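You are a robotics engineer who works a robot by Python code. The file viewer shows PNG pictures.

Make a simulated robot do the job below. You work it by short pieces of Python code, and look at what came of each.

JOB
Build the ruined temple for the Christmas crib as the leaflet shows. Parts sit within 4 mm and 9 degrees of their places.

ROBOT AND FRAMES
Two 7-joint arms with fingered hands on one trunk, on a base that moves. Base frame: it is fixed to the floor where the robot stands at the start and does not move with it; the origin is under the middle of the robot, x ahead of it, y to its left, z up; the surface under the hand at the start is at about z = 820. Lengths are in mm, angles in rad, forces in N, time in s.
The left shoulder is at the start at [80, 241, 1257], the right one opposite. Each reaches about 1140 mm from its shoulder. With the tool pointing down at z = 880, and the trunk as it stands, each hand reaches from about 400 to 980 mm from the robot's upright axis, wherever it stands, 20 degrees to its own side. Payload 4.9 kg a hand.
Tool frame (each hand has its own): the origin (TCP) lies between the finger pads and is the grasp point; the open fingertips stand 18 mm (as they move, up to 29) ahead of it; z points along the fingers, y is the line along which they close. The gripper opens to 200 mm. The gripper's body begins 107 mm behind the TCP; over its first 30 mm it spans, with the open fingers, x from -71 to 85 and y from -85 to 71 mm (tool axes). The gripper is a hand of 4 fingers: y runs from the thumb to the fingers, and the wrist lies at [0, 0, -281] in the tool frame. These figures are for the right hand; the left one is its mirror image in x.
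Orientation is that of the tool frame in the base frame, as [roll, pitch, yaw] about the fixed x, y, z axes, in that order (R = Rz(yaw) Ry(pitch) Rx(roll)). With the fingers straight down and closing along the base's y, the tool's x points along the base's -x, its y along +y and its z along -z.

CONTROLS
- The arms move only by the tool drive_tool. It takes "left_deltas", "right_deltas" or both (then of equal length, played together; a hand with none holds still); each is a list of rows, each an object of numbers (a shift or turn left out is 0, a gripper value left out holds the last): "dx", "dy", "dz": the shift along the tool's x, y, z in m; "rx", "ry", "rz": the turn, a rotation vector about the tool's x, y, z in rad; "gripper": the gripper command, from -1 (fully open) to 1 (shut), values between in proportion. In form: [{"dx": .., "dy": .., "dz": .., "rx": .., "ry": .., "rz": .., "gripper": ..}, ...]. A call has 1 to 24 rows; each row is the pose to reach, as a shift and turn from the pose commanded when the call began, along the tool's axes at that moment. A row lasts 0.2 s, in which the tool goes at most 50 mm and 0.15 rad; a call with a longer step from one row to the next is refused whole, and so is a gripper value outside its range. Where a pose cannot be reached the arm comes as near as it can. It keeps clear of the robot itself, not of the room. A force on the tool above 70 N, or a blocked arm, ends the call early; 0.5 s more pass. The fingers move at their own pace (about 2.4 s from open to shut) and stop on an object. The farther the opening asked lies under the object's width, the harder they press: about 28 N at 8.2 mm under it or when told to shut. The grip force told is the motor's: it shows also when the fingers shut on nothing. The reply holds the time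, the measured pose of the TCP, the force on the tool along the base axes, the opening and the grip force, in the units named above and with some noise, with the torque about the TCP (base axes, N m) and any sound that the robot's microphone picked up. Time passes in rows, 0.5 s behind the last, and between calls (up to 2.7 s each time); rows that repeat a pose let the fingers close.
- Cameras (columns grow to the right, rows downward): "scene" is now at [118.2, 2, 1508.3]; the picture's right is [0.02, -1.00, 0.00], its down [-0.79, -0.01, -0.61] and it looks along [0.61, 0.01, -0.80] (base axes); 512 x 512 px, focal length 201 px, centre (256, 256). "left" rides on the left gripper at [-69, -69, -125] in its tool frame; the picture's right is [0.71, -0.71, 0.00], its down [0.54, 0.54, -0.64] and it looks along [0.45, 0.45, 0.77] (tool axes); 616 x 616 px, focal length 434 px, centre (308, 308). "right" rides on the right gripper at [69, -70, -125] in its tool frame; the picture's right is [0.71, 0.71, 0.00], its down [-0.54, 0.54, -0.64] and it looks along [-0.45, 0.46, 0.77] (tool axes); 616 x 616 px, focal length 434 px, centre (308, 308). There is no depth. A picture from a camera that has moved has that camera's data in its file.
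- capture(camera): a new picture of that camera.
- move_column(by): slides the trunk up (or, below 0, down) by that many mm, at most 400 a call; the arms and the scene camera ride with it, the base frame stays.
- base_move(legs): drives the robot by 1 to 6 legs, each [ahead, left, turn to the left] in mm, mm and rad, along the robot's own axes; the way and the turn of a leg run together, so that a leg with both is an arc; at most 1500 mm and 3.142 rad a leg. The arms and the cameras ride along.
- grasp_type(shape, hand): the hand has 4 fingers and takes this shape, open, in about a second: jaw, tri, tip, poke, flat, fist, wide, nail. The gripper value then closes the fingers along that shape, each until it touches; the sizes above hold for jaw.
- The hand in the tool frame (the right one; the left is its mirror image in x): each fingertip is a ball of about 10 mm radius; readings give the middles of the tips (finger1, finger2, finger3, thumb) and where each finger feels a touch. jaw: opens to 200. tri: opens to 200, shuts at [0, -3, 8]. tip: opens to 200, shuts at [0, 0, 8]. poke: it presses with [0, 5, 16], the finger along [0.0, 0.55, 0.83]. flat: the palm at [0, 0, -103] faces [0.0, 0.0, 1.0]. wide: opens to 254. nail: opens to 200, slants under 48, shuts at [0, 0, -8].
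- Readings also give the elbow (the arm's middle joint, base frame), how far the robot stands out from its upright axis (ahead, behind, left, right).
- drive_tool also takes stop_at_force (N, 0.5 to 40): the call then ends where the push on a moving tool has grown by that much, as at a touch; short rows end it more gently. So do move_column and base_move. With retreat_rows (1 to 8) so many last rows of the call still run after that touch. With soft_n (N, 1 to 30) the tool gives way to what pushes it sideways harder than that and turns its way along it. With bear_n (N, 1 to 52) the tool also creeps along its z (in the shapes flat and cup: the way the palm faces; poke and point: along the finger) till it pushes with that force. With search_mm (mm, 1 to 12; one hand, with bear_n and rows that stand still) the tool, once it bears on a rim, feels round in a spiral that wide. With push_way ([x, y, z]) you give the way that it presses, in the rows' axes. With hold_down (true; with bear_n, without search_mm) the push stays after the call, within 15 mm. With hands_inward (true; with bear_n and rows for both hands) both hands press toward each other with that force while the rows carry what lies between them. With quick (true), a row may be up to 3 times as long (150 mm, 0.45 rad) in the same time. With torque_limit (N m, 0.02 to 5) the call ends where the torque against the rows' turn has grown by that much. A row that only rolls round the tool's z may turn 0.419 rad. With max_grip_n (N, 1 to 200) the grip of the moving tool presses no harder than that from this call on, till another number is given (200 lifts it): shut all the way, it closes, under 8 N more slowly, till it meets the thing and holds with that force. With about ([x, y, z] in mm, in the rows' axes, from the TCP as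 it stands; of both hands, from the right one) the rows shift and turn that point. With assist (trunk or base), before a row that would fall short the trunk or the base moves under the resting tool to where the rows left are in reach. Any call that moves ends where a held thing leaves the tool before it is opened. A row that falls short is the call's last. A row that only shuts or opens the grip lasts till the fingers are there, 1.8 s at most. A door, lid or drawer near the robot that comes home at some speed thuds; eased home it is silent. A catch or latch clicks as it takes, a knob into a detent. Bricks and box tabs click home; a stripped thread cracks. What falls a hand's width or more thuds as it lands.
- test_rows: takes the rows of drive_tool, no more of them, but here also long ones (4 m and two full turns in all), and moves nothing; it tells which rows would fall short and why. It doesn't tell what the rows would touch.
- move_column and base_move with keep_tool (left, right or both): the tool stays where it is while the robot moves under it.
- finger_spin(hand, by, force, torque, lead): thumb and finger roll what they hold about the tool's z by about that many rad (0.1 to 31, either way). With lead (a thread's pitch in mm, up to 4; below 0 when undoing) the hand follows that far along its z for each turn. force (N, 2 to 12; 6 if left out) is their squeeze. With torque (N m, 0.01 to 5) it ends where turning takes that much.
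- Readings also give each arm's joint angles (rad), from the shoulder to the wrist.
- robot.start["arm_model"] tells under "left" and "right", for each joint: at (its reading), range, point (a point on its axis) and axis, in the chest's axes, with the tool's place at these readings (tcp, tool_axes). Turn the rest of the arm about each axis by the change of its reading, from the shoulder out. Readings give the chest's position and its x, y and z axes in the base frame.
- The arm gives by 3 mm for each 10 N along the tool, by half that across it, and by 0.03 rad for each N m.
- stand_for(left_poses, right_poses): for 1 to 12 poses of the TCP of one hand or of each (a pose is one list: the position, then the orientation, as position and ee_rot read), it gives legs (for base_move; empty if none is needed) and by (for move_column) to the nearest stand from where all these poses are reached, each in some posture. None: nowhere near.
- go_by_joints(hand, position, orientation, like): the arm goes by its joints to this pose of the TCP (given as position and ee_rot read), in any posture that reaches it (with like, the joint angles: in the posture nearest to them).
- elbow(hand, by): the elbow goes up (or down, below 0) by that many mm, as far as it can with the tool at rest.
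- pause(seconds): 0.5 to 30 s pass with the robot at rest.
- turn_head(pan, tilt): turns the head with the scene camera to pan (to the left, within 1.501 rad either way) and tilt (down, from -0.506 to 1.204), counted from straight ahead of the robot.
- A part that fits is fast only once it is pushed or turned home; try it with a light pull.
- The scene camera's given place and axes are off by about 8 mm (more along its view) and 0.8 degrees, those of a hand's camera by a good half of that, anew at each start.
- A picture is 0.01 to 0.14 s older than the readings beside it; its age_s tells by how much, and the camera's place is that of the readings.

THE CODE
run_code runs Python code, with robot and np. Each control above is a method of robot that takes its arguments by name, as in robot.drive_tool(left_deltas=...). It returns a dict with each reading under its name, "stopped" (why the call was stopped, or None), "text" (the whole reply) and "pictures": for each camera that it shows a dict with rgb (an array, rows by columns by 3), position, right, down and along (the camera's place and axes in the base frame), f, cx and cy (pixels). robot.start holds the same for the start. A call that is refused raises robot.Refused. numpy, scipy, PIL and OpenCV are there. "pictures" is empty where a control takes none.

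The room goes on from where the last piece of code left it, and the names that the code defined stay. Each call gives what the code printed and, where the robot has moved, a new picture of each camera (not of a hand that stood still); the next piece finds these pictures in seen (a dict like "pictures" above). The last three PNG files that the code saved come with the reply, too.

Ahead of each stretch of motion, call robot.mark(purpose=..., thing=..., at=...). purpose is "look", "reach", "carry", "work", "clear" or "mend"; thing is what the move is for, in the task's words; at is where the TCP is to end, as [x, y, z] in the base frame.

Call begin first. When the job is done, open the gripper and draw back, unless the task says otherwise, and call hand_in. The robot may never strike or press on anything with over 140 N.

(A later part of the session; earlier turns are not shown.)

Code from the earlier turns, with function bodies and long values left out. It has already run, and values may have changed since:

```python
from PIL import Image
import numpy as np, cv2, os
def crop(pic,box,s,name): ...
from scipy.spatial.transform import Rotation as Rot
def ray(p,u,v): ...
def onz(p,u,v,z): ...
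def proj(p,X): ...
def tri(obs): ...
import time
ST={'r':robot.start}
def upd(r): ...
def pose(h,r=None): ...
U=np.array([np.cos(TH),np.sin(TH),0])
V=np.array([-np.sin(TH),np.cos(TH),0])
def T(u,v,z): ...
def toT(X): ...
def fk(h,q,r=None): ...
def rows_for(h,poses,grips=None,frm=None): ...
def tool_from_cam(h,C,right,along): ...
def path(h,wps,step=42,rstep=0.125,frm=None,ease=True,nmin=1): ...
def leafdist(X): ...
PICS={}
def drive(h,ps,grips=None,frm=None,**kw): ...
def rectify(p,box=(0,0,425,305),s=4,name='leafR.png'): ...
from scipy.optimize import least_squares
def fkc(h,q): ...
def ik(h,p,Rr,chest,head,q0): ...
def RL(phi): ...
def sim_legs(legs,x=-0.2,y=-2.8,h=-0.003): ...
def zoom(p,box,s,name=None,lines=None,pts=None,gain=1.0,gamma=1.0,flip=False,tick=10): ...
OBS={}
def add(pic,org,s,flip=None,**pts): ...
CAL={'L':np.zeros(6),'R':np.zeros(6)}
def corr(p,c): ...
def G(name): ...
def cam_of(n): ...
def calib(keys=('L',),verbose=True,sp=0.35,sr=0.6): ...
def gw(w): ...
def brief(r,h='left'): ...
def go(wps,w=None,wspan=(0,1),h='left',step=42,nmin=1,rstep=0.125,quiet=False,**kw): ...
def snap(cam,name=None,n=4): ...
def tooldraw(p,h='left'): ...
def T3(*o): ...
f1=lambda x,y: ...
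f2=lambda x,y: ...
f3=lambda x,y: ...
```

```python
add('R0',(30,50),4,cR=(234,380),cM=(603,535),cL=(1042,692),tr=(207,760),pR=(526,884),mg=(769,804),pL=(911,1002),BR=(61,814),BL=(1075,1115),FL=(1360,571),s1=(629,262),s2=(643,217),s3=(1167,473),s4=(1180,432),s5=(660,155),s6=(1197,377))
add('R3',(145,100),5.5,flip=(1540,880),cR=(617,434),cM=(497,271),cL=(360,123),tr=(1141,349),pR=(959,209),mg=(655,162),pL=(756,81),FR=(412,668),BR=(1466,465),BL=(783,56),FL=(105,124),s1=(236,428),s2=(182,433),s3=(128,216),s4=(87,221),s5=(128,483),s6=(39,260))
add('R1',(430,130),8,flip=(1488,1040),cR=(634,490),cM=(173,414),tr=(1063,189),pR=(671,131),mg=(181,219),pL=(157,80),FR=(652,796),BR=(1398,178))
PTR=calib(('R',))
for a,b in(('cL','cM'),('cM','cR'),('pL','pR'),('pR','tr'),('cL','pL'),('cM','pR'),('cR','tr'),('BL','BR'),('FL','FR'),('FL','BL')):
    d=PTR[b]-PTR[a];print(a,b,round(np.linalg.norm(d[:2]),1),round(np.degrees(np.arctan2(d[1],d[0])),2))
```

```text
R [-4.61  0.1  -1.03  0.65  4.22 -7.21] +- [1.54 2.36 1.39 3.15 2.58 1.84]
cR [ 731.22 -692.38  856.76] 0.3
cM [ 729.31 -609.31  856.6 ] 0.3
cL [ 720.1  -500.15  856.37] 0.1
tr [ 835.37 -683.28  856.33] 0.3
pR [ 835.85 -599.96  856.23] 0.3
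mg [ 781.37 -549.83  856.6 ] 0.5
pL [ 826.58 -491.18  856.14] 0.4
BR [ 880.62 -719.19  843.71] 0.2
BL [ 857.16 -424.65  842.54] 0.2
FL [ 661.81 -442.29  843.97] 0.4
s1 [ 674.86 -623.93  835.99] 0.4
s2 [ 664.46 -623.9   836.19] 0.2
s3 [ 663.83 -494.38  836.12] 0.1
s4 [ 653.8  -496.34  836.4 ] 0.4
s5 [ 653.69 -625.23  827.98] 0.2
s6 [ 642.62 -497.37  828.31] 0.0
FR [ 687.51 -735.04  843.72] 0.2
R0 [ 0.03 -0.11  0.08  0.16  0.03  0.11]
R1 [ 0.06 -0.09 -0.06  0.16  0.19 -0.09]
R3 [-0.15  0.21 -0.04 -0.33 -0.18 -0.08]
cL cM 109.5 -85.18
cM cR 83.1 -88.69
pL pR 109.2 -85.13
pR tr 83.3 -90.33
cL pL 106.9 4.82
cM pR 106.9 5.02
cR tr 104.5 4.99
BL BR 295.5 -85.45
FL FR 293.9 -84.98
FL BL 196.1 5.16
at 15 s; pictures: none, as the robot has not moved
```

```python
r=go([(T(714.8,-124.4,857.5),RL(-73.9))],w=54,wspan=(0,.55),step=25)
snap('left','L4')
def grip(n=12,h='left',w=0):
    r=upd(robot.drive_tool(**{h+'_deltas':[{'gripper':gw(w)}]},max_grip_n=n));ST['w'+h]=r[h+'_width'];brief(r,h);return r
r=grip(12)
snap('left','L5');
zoom(PICS['L4'],(158,130,458,430),3,'a.png',tick=20,gamma=.8);zoom(PICS['L5'],(158,130,458,430),3,'b.png',tick=20,gamma=.8);
```

```text
t=16.7 left T=[ 713.41 -124.61  855.8 ] phi=-73.67 tilt=[-0.26  0.24] w=53.8 gf=7.2 F=[ 0.26  0.44 -0.2 ] Tq=[ 0.03 -0.01  0.02]
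    left_fingertips: [[-28.6, -0.7, 4.8], [0.1, 31.6, 7.1], [28.6, -0.2, 5.0], [-0.5, -34.1, 6.6]]
    left_touch: [-, [0.0, 23.2, 6.6], -, [-0.1, -25.1, 6.6]]
    left_joint angles: [1.105, 1.412, -1.677, 1.737, 1.393, -1.497, -1.384]
t=17.4 left T=[ 713.57 -124.77  856.  ] phi=-73.67 tilt=[-0.26  0.24] w=48.0 gf=12.0 F=[ 0.19  0.25 -0.7 ] Tq=[-0.03 -0.01  0.  ]
    left_mean force: [0.04, 0.26, -0.06]
    left_fingertips: [[-22.0, 0.6, 2.4], [-0.5, 29.9, 6.1], [22.6, -0.2, 2.4], [0.4, -31.8, 6.8]]
    left_touch: [[-14.1, -0.5, -1.1], [-0.8, 24.0, 6.3], [15.1, 0.2, -0.5], [-0.2, -25.0, 6.8]]
    left_joint angles: [1.105, 1.412, -1.677, 1.738, 1.393, -1.497, -1.382]
at 17 s; pictures: scene, left, a.png, b.png
```

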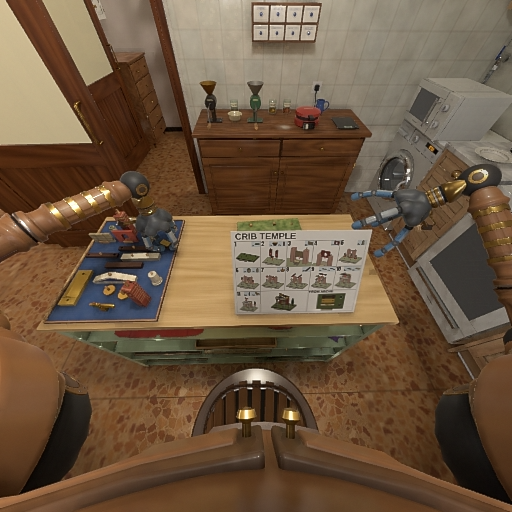

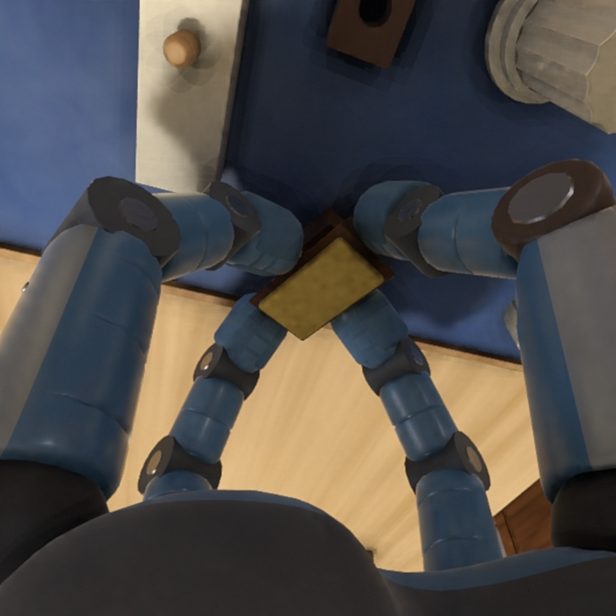

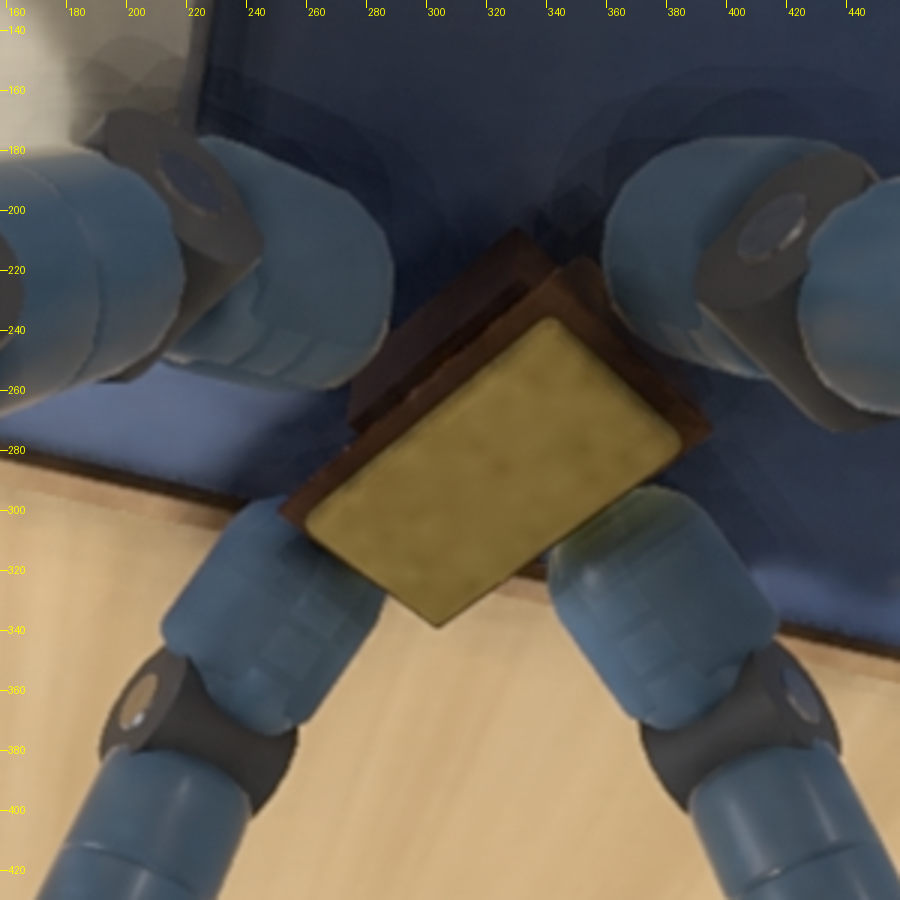

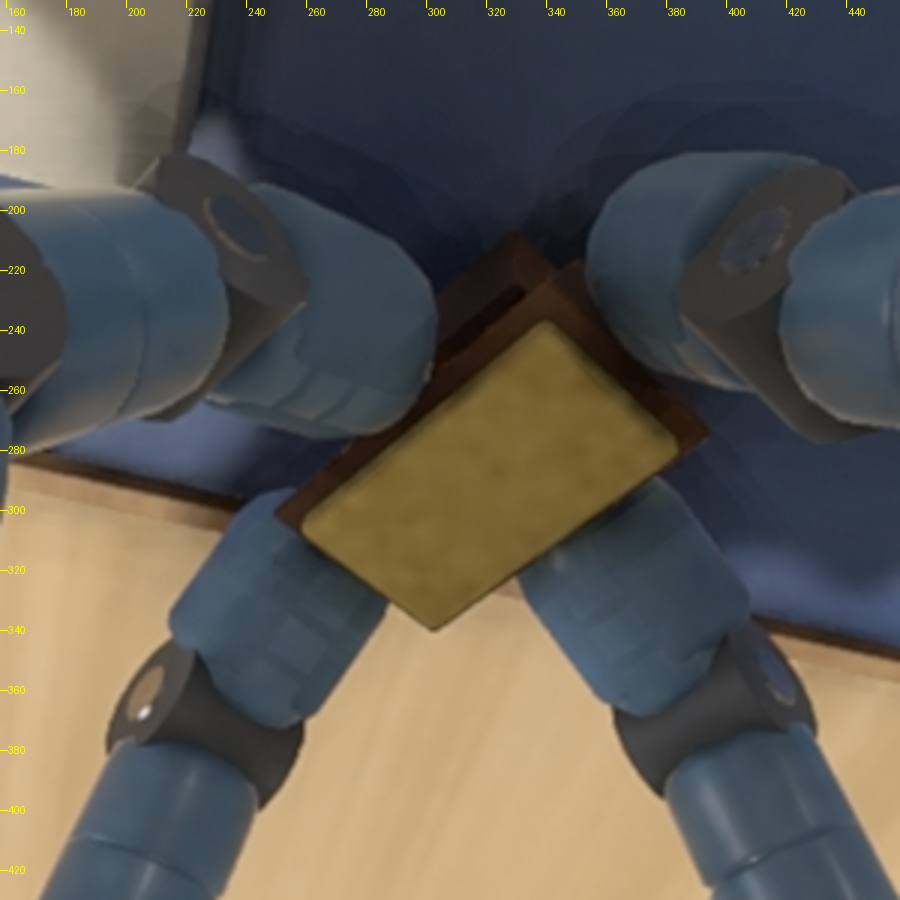

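```python
robot.mark(purpose='carry',thing='manger',at=T(781.4,-549.8,876).tolist())
r=go([(T(716,-128,915),RL(-73)),(T(735,-260,965),RL(-62)),(T(774,-490,960),RL(-44)),(T(781.4,-549.8,935),RL(-39.95))])
snap('left','L6');snap('right','R6');
zoom(PICS['L6'],(100,0,540,400),3.4,'a.png',tick=20,gamma=.8);zoom(PICS['R6'],(180,160,420,380),6,'b.png',tick=10,flip=True,gamma=.8);
```

```text
t=20.7 left T=[ 779.49 -550.69  935.1 ] phi=-40.04 tilt=[ 0.15 -0.37] w=48.0 gf=12.1 F=[ 0.22  0.03 -1.4 ] Tq=[-0.02  0.01 -0.03]
    left_fingertips: [[-22.0, 0.6, 2.4], [-0.5, 29.9, 6.1], [22.6, -0.2, 2.4], [0.4, -31.8, 6.8]]
    left_touch: [[-15.8, 0.2, -0.5], [-0.2, 22.5, 5.8], [15.7, 0.3, 0.1], [0.5, -24.8, 7.4]]
    left_joint angles: [0.288, 1.477, -1.536, 1.377, 1.468, -1.578, -0.358]
at 21 s; pictures: scene, left, a.png, b.png
```

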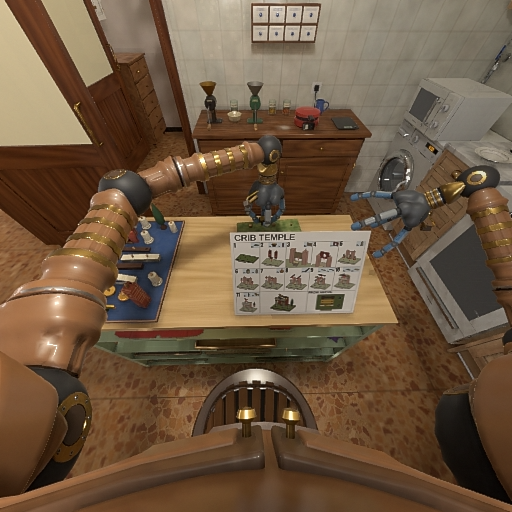

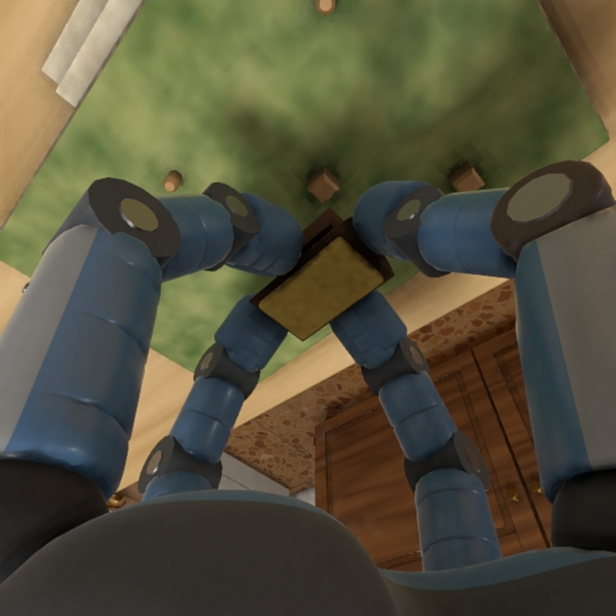

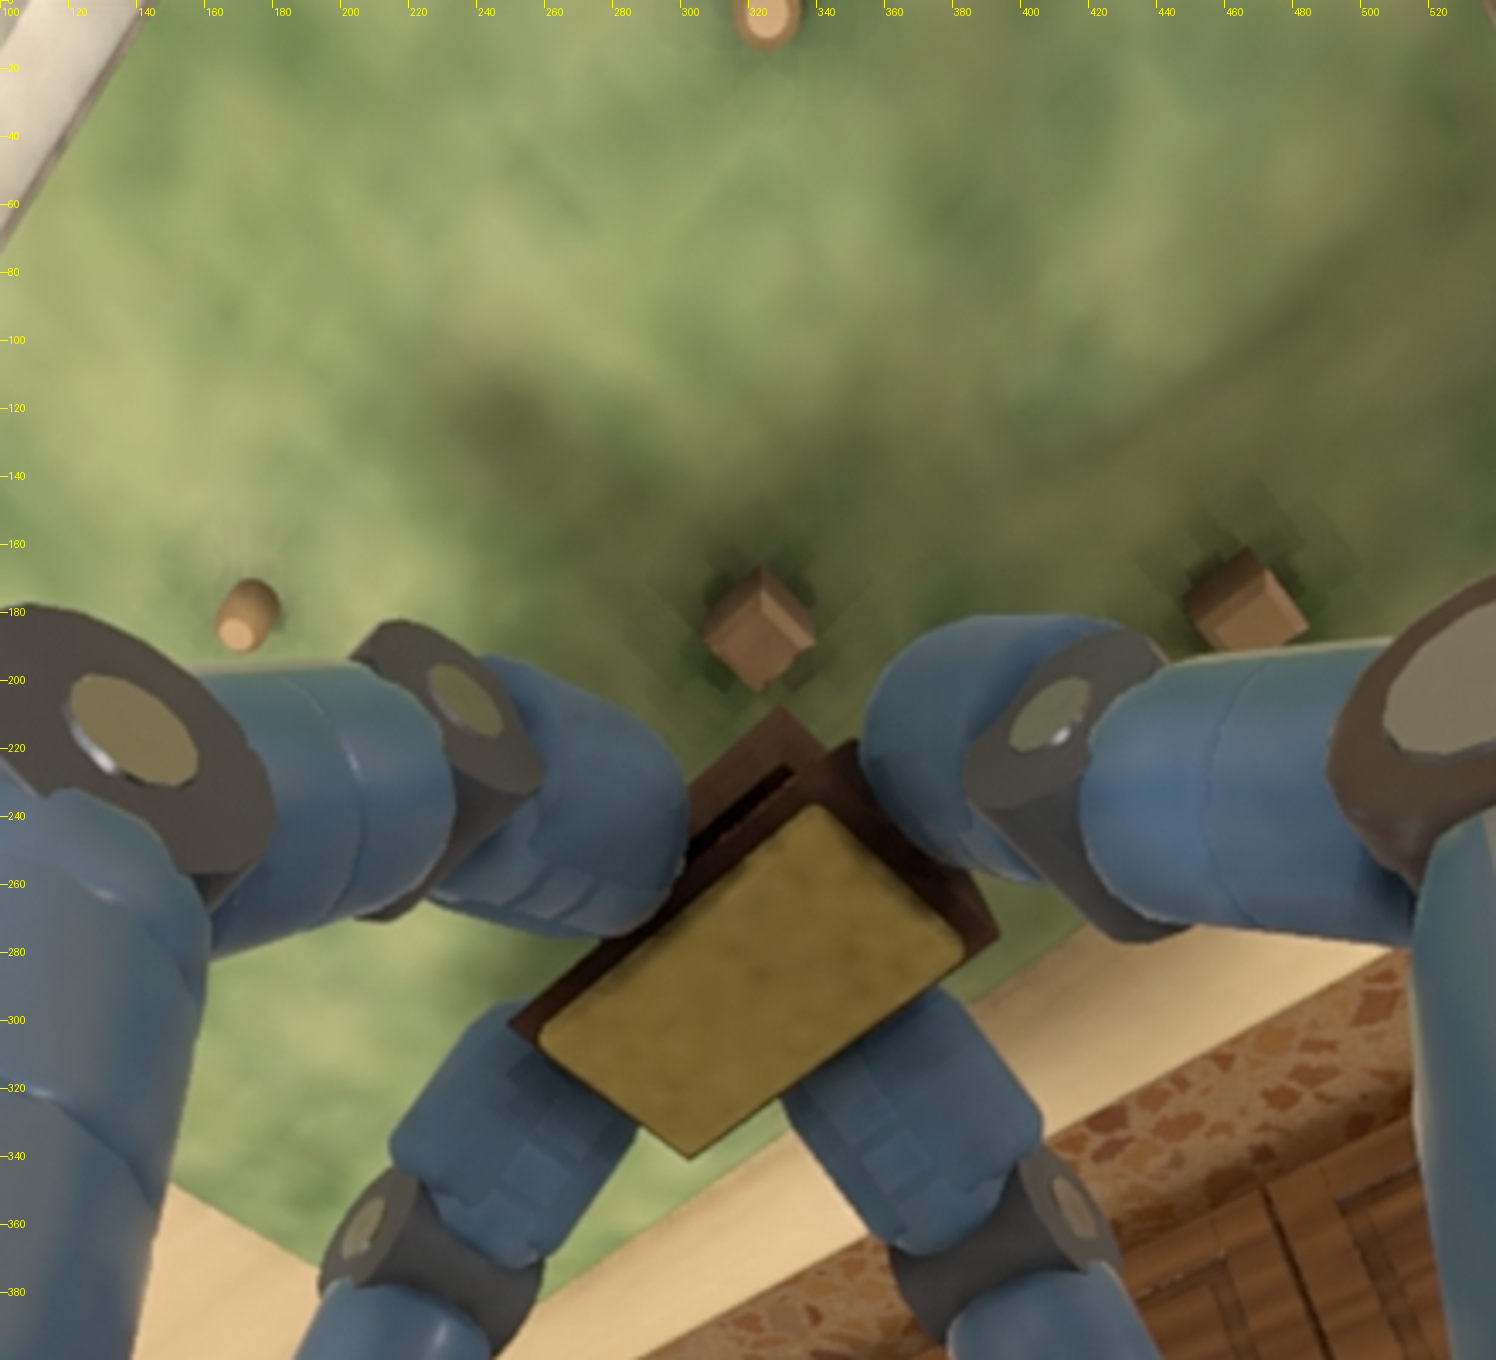

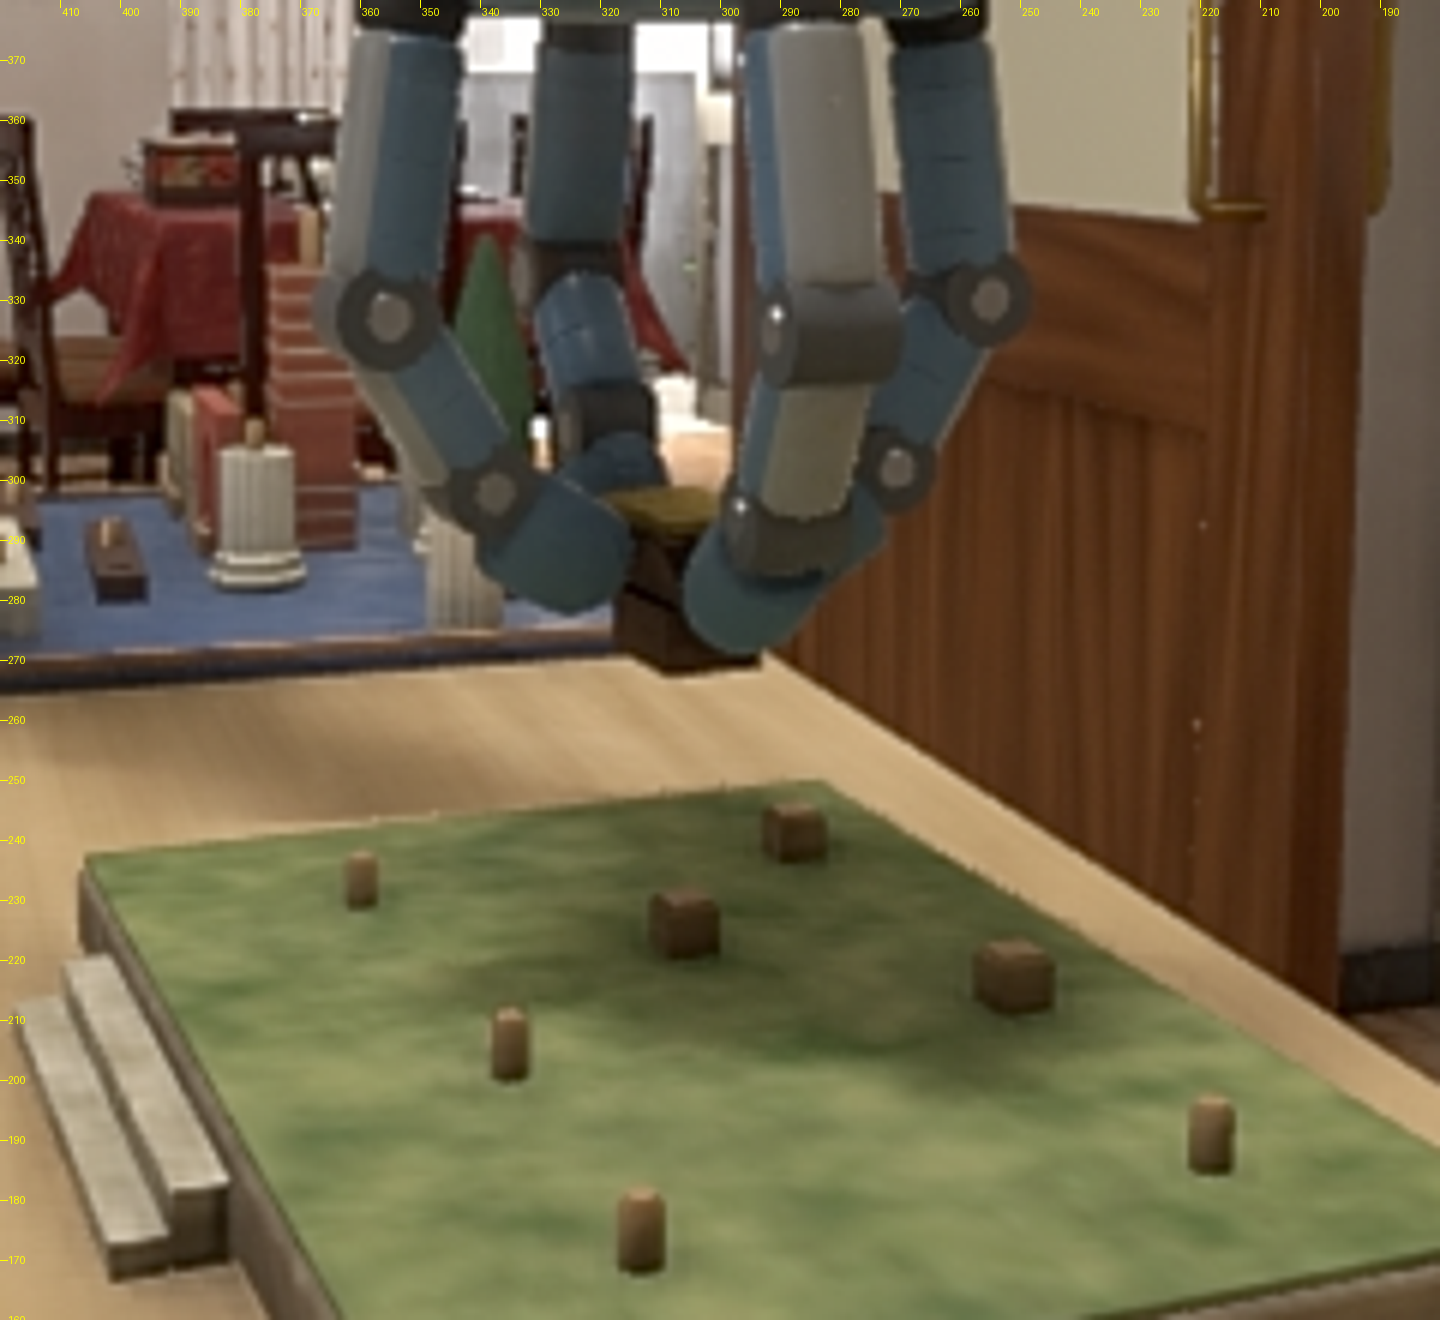

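```python
add('L6',(100,0),3.4,cL=(768,17),cM=(236,634),mg=(762,648))
zoom(PICS['L6'],(0,0,200,280),5,'a.png',tick=20);zoom(PICS['L6'],(416,0,616,220),6,'b.png',tick=20)
for n in('R2','R3','R6'): print(toT(PICS[n]['position']),np.round(PICS[n]['along'],4).tolist(),proj(G(n),T(*PTR['mg'])),proj(G(n),T(*PTR['cR'])))
def shift(a,b,box):
    A=cv2.cvtColor(PICS[a]['rgb'],cv2.COLOR_RGB2GRAY)[box[1]:box[3],box[0]:box[2]].astype(np.float32);B=cv2.cvtColor(PICS[b]['rgb'],cv2.COLOR_RGB2GRAY)[box[1]:box[3],box[0]:box[2]].astype(np.float32)
    W=np.eye(2,3,dtype=np.float32);_,W=cv2.findTransformECC(A,B,W,cv2.MOTION_TRANSLATION,(3,100,1e-5),None,3);return W[:,2]
print(shift('R2','R3',(150,105,380,175)),shift('R3','R6',(150,105,380,175)))
for k in('cL','cM','mg','pR','s1','s2','s5','BL'): print(k,proj(G('L6'),T(*PTR[k])),OBS[k].get('L6'))
```

```text
[  622.3  -1062.19  1028.7 ] [-0.037, 0.9903, -0.1344] [304.77 231.38] [312.21 181.59]
[  622.14 -1062.66  1028.9 ] [-0.0358, 0.9904, -0.134] [305.28 231.17] [312.71 181.42]
[  624.  -1063.4  1031. ] [-0.0375, 0.9903, -0.1341] [306.23 229.68] [314.32 179.44]
[ 0.82 -0.18] [0.33 0.57]
cL [312.47   9.36] (325.88235294117646, 5.0)
cM [158.64 194.41] (169.41176470588235, 186.47058823529412)
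mg [314.75 197.49] (324.11764705882354, 190.58823529411765)
pR [308.61 308.56] None
s1 [ 62.42 115.1 ] None
s2 [42.47 97.88] None
s5 [28.29 76.96] None
BL [607.23 142.74] None
at 21 s; pictures: a.png, b.png
```

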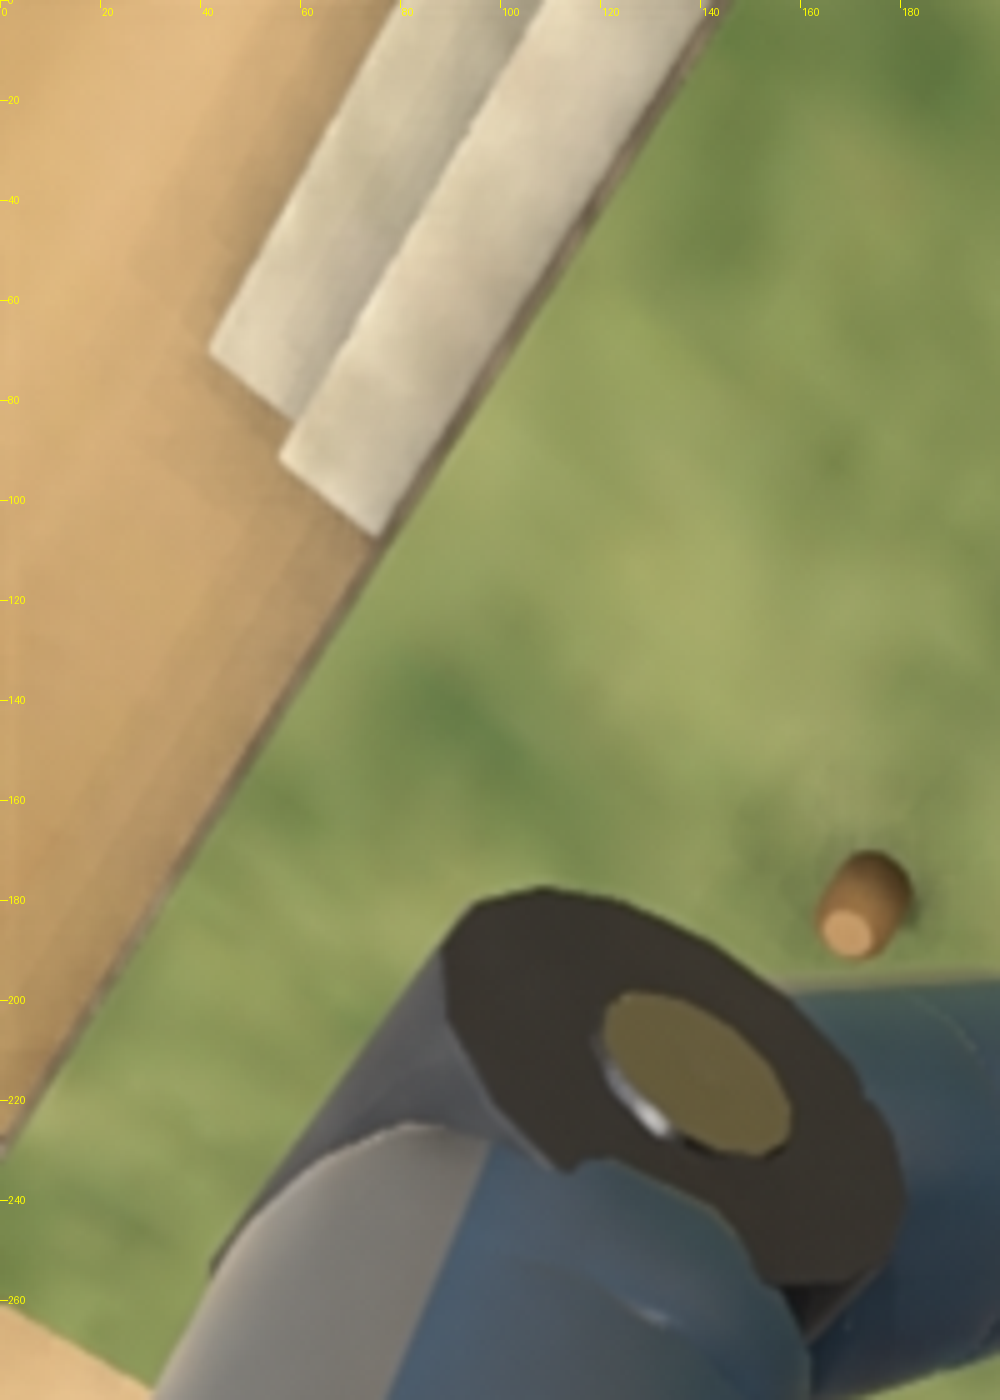

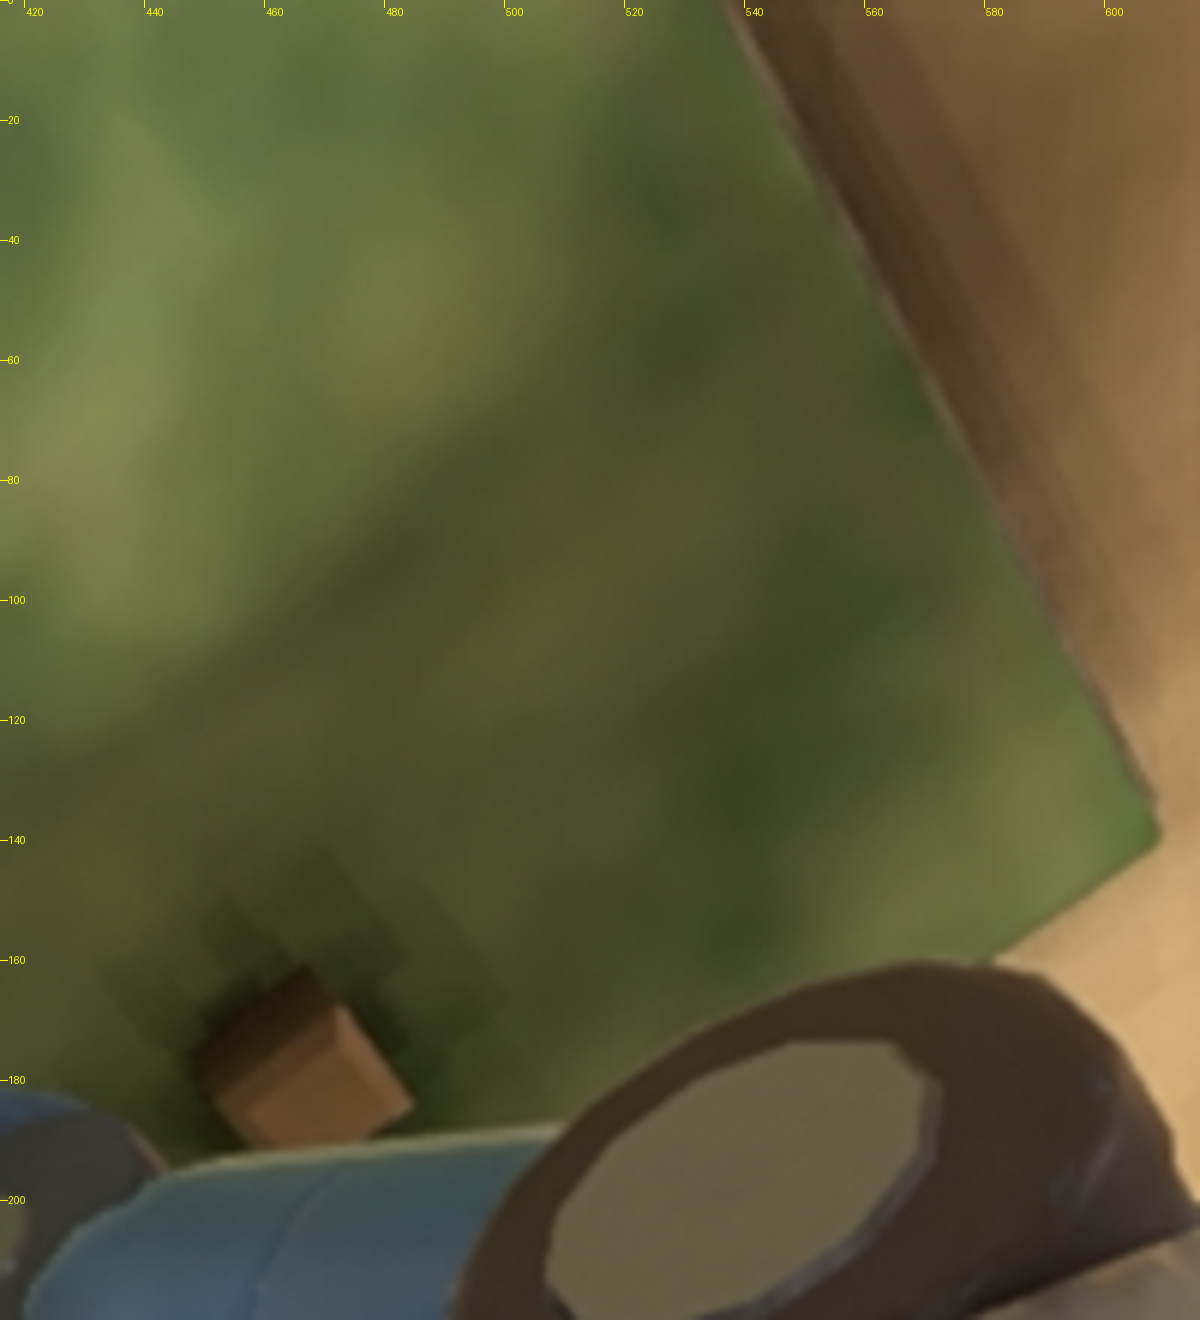

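```python
add('L6',(0,0),5,s1=(378,539),s2=(277,458),s5=(207,351));add('L6',(416,0),6,BL=(1162,836),pL=(312,1106))
add('R6',(180,160),6,flip=(1440,1320),cL=(362,855),cM=(511,1011),cR=(642,1192),tr=(1212,1100),pR=(1015,947),mg=(685,895),pL=(795,809),FL=(85,856),BL=(824,780),s1=(229,1184),s2=(172,1190),s3=(113,955),s4=(67,960),s5=(109,1246))
DP={}
def calib(keys=('L','R'),verbose=True,sp=1.2,sr=1.2):
    obs={k:{n:uv for n,uv in o.items() if cam_of(n) in keys} for k,o in OBS.items()};obs={k:o for k,o in obs.items() if len(o)>=2}
    pics=sorted({n for o in obs.values() for n in o});ix={n:i for i,n in enumerate(pics)};nk=6*len(keys)
    def cams(x): return {n:corr(PICS[n],x[6*keys.index(cam_of(n)):][:6]+x[nk+6*ix[n]:][:6]) for n in pics}
    def f(x):
        C=cams(x);res=[]
        for k,o in obs.items():
            A=np.zeros((3,3));b=np.zeros(3)
            for n,uv in o.items():
                oo,d=ray(C[n],*uv);M=np.eye(3)-np.outer(d,d);A+=M;b+=M@oo
            X=np.linalg.solve(A,b)
            for n,uv in o.items(): res+=list((proj(C[n],X)-uv)/0.4)
        return np.r_[res,x[:nk]/np.tile([3,3,3,6,6,6],len(keys)),x[nk:]/np.tile([sp]*3+[sr]*3,len(pics))]
    s=least_squares(f,np.r_[np.concatenate([CAL[k] for k in keys]),np.concatenate([DP.get(n,np.zeros(6)) for n in pics])],loss='soft_l1',f_scale=2,max_nfev=25)
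    cov=np.linalg.inv(s.jac.T@s.jac)
    for i,k in enumerate(keys):
        CAL[k]=s.x[6*i:6*i+6];print(k,CAL[k],'+-',np.sqrt(np.diag(cov))[6*i:6*i+6])
    C=cams(s.x);out={};mx={}
    for k,o in obs.items():
        X,e=tri([(C[n],*uv) for n,uv in o.items()]);out[k]=toT(X);mx[k]=np.abs(e).max()
    if verbose: print('; '.join(f"{k} {out[k].round(1)} {mx[k]}" for k in out))
    for n in pics:
        DP[n]=s.x[nk+6*ix[n]:][:6]
        if verbose: print(n,'dpos(T)',toT(C[n]['position']-corr(PICS[n],CAL[cam_of(n)])['position']),'drot',DP[n][3:])
    return out
def G(name):
    k=cam_of(name)
    return corr(PICS[name],CAL[k]+DP.get(name,0)) if k in CAL else PICS[name]
PT=calib()
g6=lambda x,y:('L6',100+x/3.4,y/3.4);h6=lambda x,y:('R6',180+(1440-x)/6,160+(1320-y)/6)
print('NL bottom',T3(g6(779,705),h6(613,643)))
def Z3(o,z): return toT(onz(G(o[0]),o[1],o[2],z))
for z in(933,934,935,936):
    c=np.array([Z3(g6(*q),z) for q in[(816,803),(966,950),(689,1153),(537,1041)]]);print(z,c.mean(0),np.linalg.norm(c-np.roll(c,1,0),axis=1),np.degrees(np.arctan2(*(c[0]+c[1]-c[2]-c[3])[1::-1])))
```

```text
L [-3.62  2.01 -3.84  0.37 -3.2  -4.02] +- [0.98 1.73 1.75 2.91 2.56 2.34]
R [-1.64  0.25  0.39  1.98  1.36 -6.37] +- [1.51 1.95 1.84 2.56 2.37 2.16]
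aFR [ 670.4 -104.5  847.3] 0.4; aNR [ 644.4 -104.9  847.1] 0.3; aNL [641.9  45.2 848.9] 0.1; aFL [668.4  45.8 848.2] 0.1; b1R [705.  -37.  839.6] 0.0; b1L [708.4  70.9 838.8] 0.0; b2R [671.2  86.  840.3] 0.2; m1 [ 735.2 -111.4  860.2] 0.6; m2 [ 714.9 -148.4  859.9] 0.4; m3 [ 694.  -136.6  860.1] 0.2; m4 [714.1 -99.5 860.9] 0.7; pFR [562.1 -41.5 837.9] 0.1; pNR [537.8 -41.8 838. ] 0.2; pFL [562.4 112.9 843. ] 0.5; pNL [539.  112.3 844.5] 0.2; kFL [625.6  96.3 845.5] 0.4; kNL [604.8  97.3 844.7] 0.6; kFR [626.6 -45.2 841.9] 1.5; kNR [604.5 -44.5 838.6] 0.2; rF [576.9 166.  843.9] 0.1; rN [466.7 166.2 843.4] 0.1; rFR [592.7 139.9 841.6] 0.6; rFL [593.2 193.  842.9] 0.1; rNL [449.6 192.4 844.3] 0.1; rNR [449.4 140.5 841.9] 0.2; b2L [671.9 191.5 842.5] 0.0; cR [ 731.5 -689.5  855.9] 0.3; cM [ 729.6 -606.5  855.8] 0.5; cL [ 720.7 -497.1  855.2] 0.4; tr [ 835.8 -680.7  855.4] 0.3; pR [ 836.3 -597.3  855.2] 0.3; mg [ 781.9 -547.   855.5] 0.4; pL [ 827.2 -488.5  854.9] 0.7; BR [ 881.  -716.8  842.7] 0.3; BL [ 858.3 -422.2  841.5] 0.4; FL [ 662.6 -439.3  842.8] 0.4; s1 [ 675.1 -620.9  835.1] 0.4; s2 [ 664.8 -621.1  835.4] 0.3; s3 [ 664.7 -491.4  835. ] 0.2; s4 [ 654.6 -493.3  835.4] 0.5; s5 [ 653.9 -622.3  827.1] 0.1; s6 [ 643.2 -494.4  827.3] 0.0; FR [ 687.4 -732.3  843. ] 0.2
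L0 dpos(T) [-0.87 -0.23  0.24] drot [-0.09  0.32  0.28]
L1 dpos(T) [0.59 0.31 0.59] drot [-0.08 -0.59 -0.1 ]
L2 dpos(T) [-0.28  0.   -0.7 ] drot [ 0.3  -0.01 -0.15]
L3 dpos(T) [ 0.54 -0.1  -0.13] drot [-0.05  0.15  0.05]
L6 dpos(T) [-1.17 -1.15  0.61] drot [-0.06  0.01 -0.23]
R0 dpos(T) [ 0.84  0.9  -0.02] drot [-0.3   0.22  0.28]
R1 dpos(T) [-1.11  0.27  0.07] drot [ 0.26  0.97 -0.48]
R3 dpos(T) [1.4  0.36 0.3 ] drot [-0.21 -0.53 -0.45]
R6 dpos(T) [-0.04 -0.59 -1.02] drot [ 0.33 -0.56  0.42]
NL bottom (array([ 768.81, -535.11,  908.88]), np.float64(0.5))
933 [ 784.64 -553.41  933.  ] [44.94 25.74 44.5  25.45] 95.7577471745542
934 [ 784.02 -552.93  934.  ] [44.6  25.55 44.16 25.26] 95.7577471745542
935 [ 783.4  -552.44  935.  ] [44.26 25.35 43.83 25.07] 95.75774717455421
936 [ 782.77 -551.95  936.  ] [43.93 25.16 43.49 24.88] 95.75774717455434
at 21 s; pictures: none, as the robot has not moved
```

```python
print(Z3(h6(667,676),908.9),Z3(h6(762,668),908.9))
def yawR(d): return Rot.from_euler('z',np.radians(d))
def phi_of(Rr):
    x=Rr.apply([1,1,0]);return np.degrees(np.arctan2(x@V,x@U))
Rg=pose('left',PICS['L5']['read'])[1]
p,Rr=pose('left');Rt=yawR(phi_of(Rr)-0.9-phi_of(Rg))*Rg
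r=go([(p+T(1.6,3.0,-48.5),Rt)],step=20)
snap('left','L7');snap('right','R7');
zoom(PICS['R7'],(260,195,360,285),12,'b.png',tick=10,flip=True,gamma=.7);
```

```text
[ 771.49 -567.78  908.9 ] [ 792.3  -566.37  908.9 ]
t=21.9 left T=[ 780.53 -545.44  888.4 ] phi=-41.01 tilt=[-0.19  0.25] w=48.0 gf=12.2 F=[0.63 0.31 0.1 ] Tq=[-0.    0.02  0.02]
    left_fingertips: [[-22.0, 0.6, 2.4], [-0.5, 29.9, 6.1], [22.6, -0.2, 2.4], [0.4, -31.8, 6.8]]
    left_touch: [[-14.6, 0.1, -0.9], [-0.9, 24.2, 6.9], [14.4, 0.0, -0.3], [0.5, -25.7, 6.3]]
    left_joint angles: [0.283, 1.433, -1.583, 1.349, 1.435, -1.532, -0.391]
at 22 s; pictures: scene, left, b.png
```

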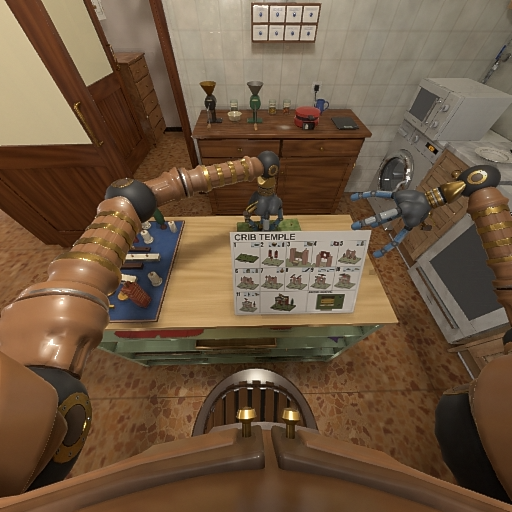

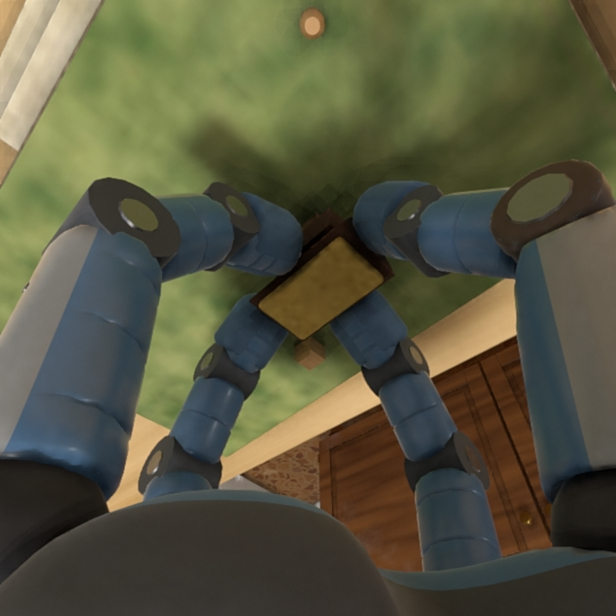

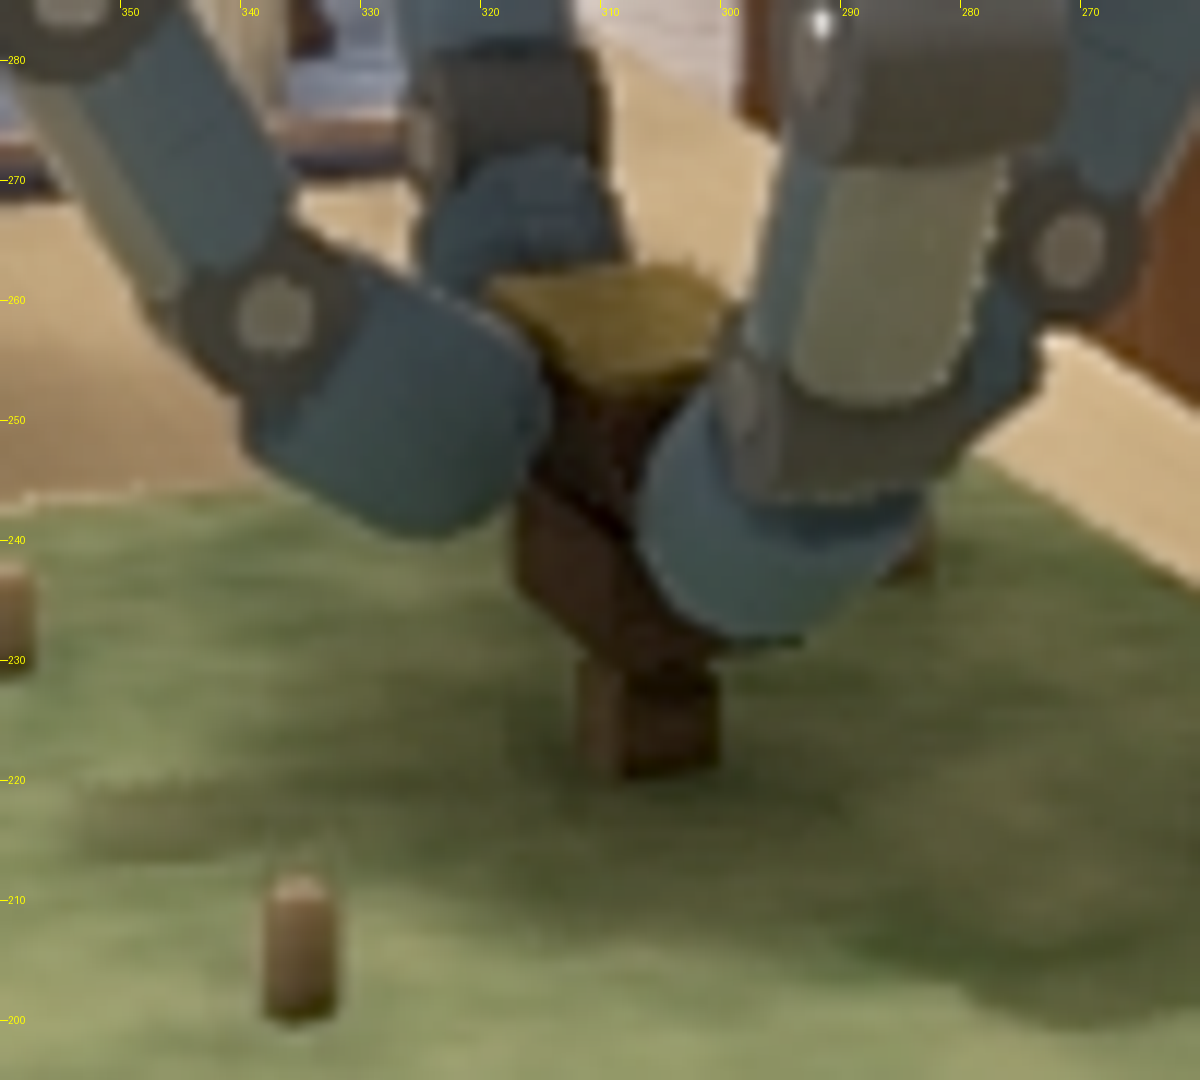

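```python
def tiles(pn,ctrs,half=24,s=8,name='t.png',gamma=.8,mark=True,flip=False,cols=4,gain=1.):
    """tiles around predicted pixel positions; prints each tile's origin"""
    ims=[];orgs=[]
    for c in ctrs:
        x0,y0=int(round(c[0]))-half,int(round(c[1]))-half
        ims.append(zoom(PICS[pn],(x0,y0,x0+2*half,y0+2*half),s,pts=[c] if mark else None,gamma=gamma,tick=10,flip=flip,gain=gain));orgs.append((x0,y0))
    w=2*half*s;n=len(ims);cols=min(cols,n);rows=(n+cols-1)//cols
    M=Image.new('RGB',(cols*w,rows*w))
    for i,im in enumerate(ims): M.paste(im,((i%cols)*w,(i//cols)*w))
    M.save(name)
    def back(x,y):
        i=int(y//w)*cols+int(x//w);x%=w;y%=w
        if flip: x,y=w-x,w-y
        return (orgs[i][0]+x/s,orgs[i][1]+y/s)
    return back
bk=tiles('L7',[proj(G('L7'),T(*PT[k])) for k in('cL','pR','s1')],half=24,s=9)
```

```text
at 22 s; pictures: t.png
```

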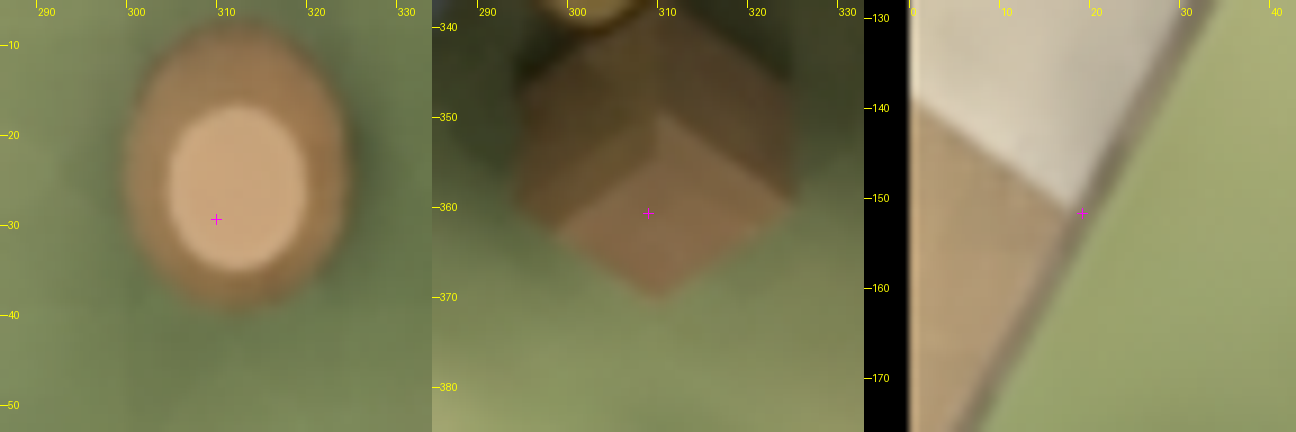

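```python
def addb(pn,bk,**pts):
    for k,q in pts.items(): OBS.setdefault(k,{})[pn]=bk(*q)
addb('L7',bk,cL=(237,189),pR=(657,235),s1=(1073,212))
t0=time.time();PT=calib(verbose=False);print(time.time()-t0)
def Mc(p): return np.array([p['right'],p['down'],p['along']]).T
def carry(X,a,b):
    """table-frame point that rides with the left camera, from picture a to picture b"""
    A,B=G(a),G(b);return toT(B['position']+Mc(B)@Mc(A).T@(T(*X)-A['position']))
c=np.array([Z3(g6(*q),940) for q in[(816,803),(966,950),(689,1153),(537,1041)]]).mean(0)
print(c,carry(c,'L6','L7'),PT['mg'],DP['L6'],DP['L7'])
nl=T3(g6(779,705),h6(613,643))[0];print(nl,carry(nl,'L6','L7'))
```

```text
L [-3.62  2.14 -2.65  2.57 -3.8  -4.  ] +- [0.95 1.68 1.61 2.69 2.51 2.22]
R [-1.67  0.3   0.48  1.66  1.66 -6.8 ] +- [1.47 1.91 1.83 2.53 2.36 2.15]
2.470432758331299
[ 780.53 -549.87  940.  ] [ 782.42 -546.45  890.22] [ 781.98 -546.72  855.68] [-1.35  0.55 -1.66 -0.19  0.43 -0.51] [-0.38 -0.22  1.06  0.38 -0.49  0.26]
[ 768.86 -534.88  909.07] [ 770.79 -530.94  859.54]
at 22 s; pictures: none, as the robot has not moved
```

```python
def lower(dz,f=5,dxy=(0,0),step=4,h='left',dyaw=0,**kw):
    p,Rr=pose(h);n=int(np.ceil(abs(dz)/step));ps=[]
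    for i in range(1,n+1):
        a=min(1,i/min(n,2));ps.append((p+T(dxy[0]*a,dxy[1]*a,-dz*i/n),yawR(dyaw*a)*Rr))
    r=drive(h,ps,stop_at_force=f,**kw);brief(r,h);return r
r=lower(23,5,(-0.3,-0.2))
snap('right','R8');snap('left','L8')
zoom(PICS['R8'],(260,185,360,275),10,'b.png',tick=10,flip=True,gamma=.7);
```

```text
STOPPED: stopped in row 6 (left hand): the force on the tool changed by as much as was asked; the commanded pose now lies on the row's line, as far along as the tool got
t=23.6 left T=[ 781.85 -547.47  871.7 ] phi=-41.01 tilt=[-0.13  0.25] w=47.8 gf=12.2 F=[-0.13 -1.01  0.4 ] Tq=[0.   0.03 0.02]
    left_fingertips: [[-20.7, 1.8, 3.1], [0.3, 30.4, 4.2], [21.0, 0.6, 2.8], [0.4, -31.8, 6.8]]
    left_touch: [[-14.1, -0.2, -1.1], [0.4, 22.8, 5.0], [13.6, 0.6, -0.5], [-0.7, -24.7, 7.0]]
    left_joint angles: [0.278, 1.408, -1.588, 1.339, 1.414, -1.52, -0.394]
    stopped in row 6 (left hand): the force on the tool changed by as much as was asked; the commanded pose now lies on the row's line, as far along as the tool got
at 24 s; pictures: scene, left, b.png
```

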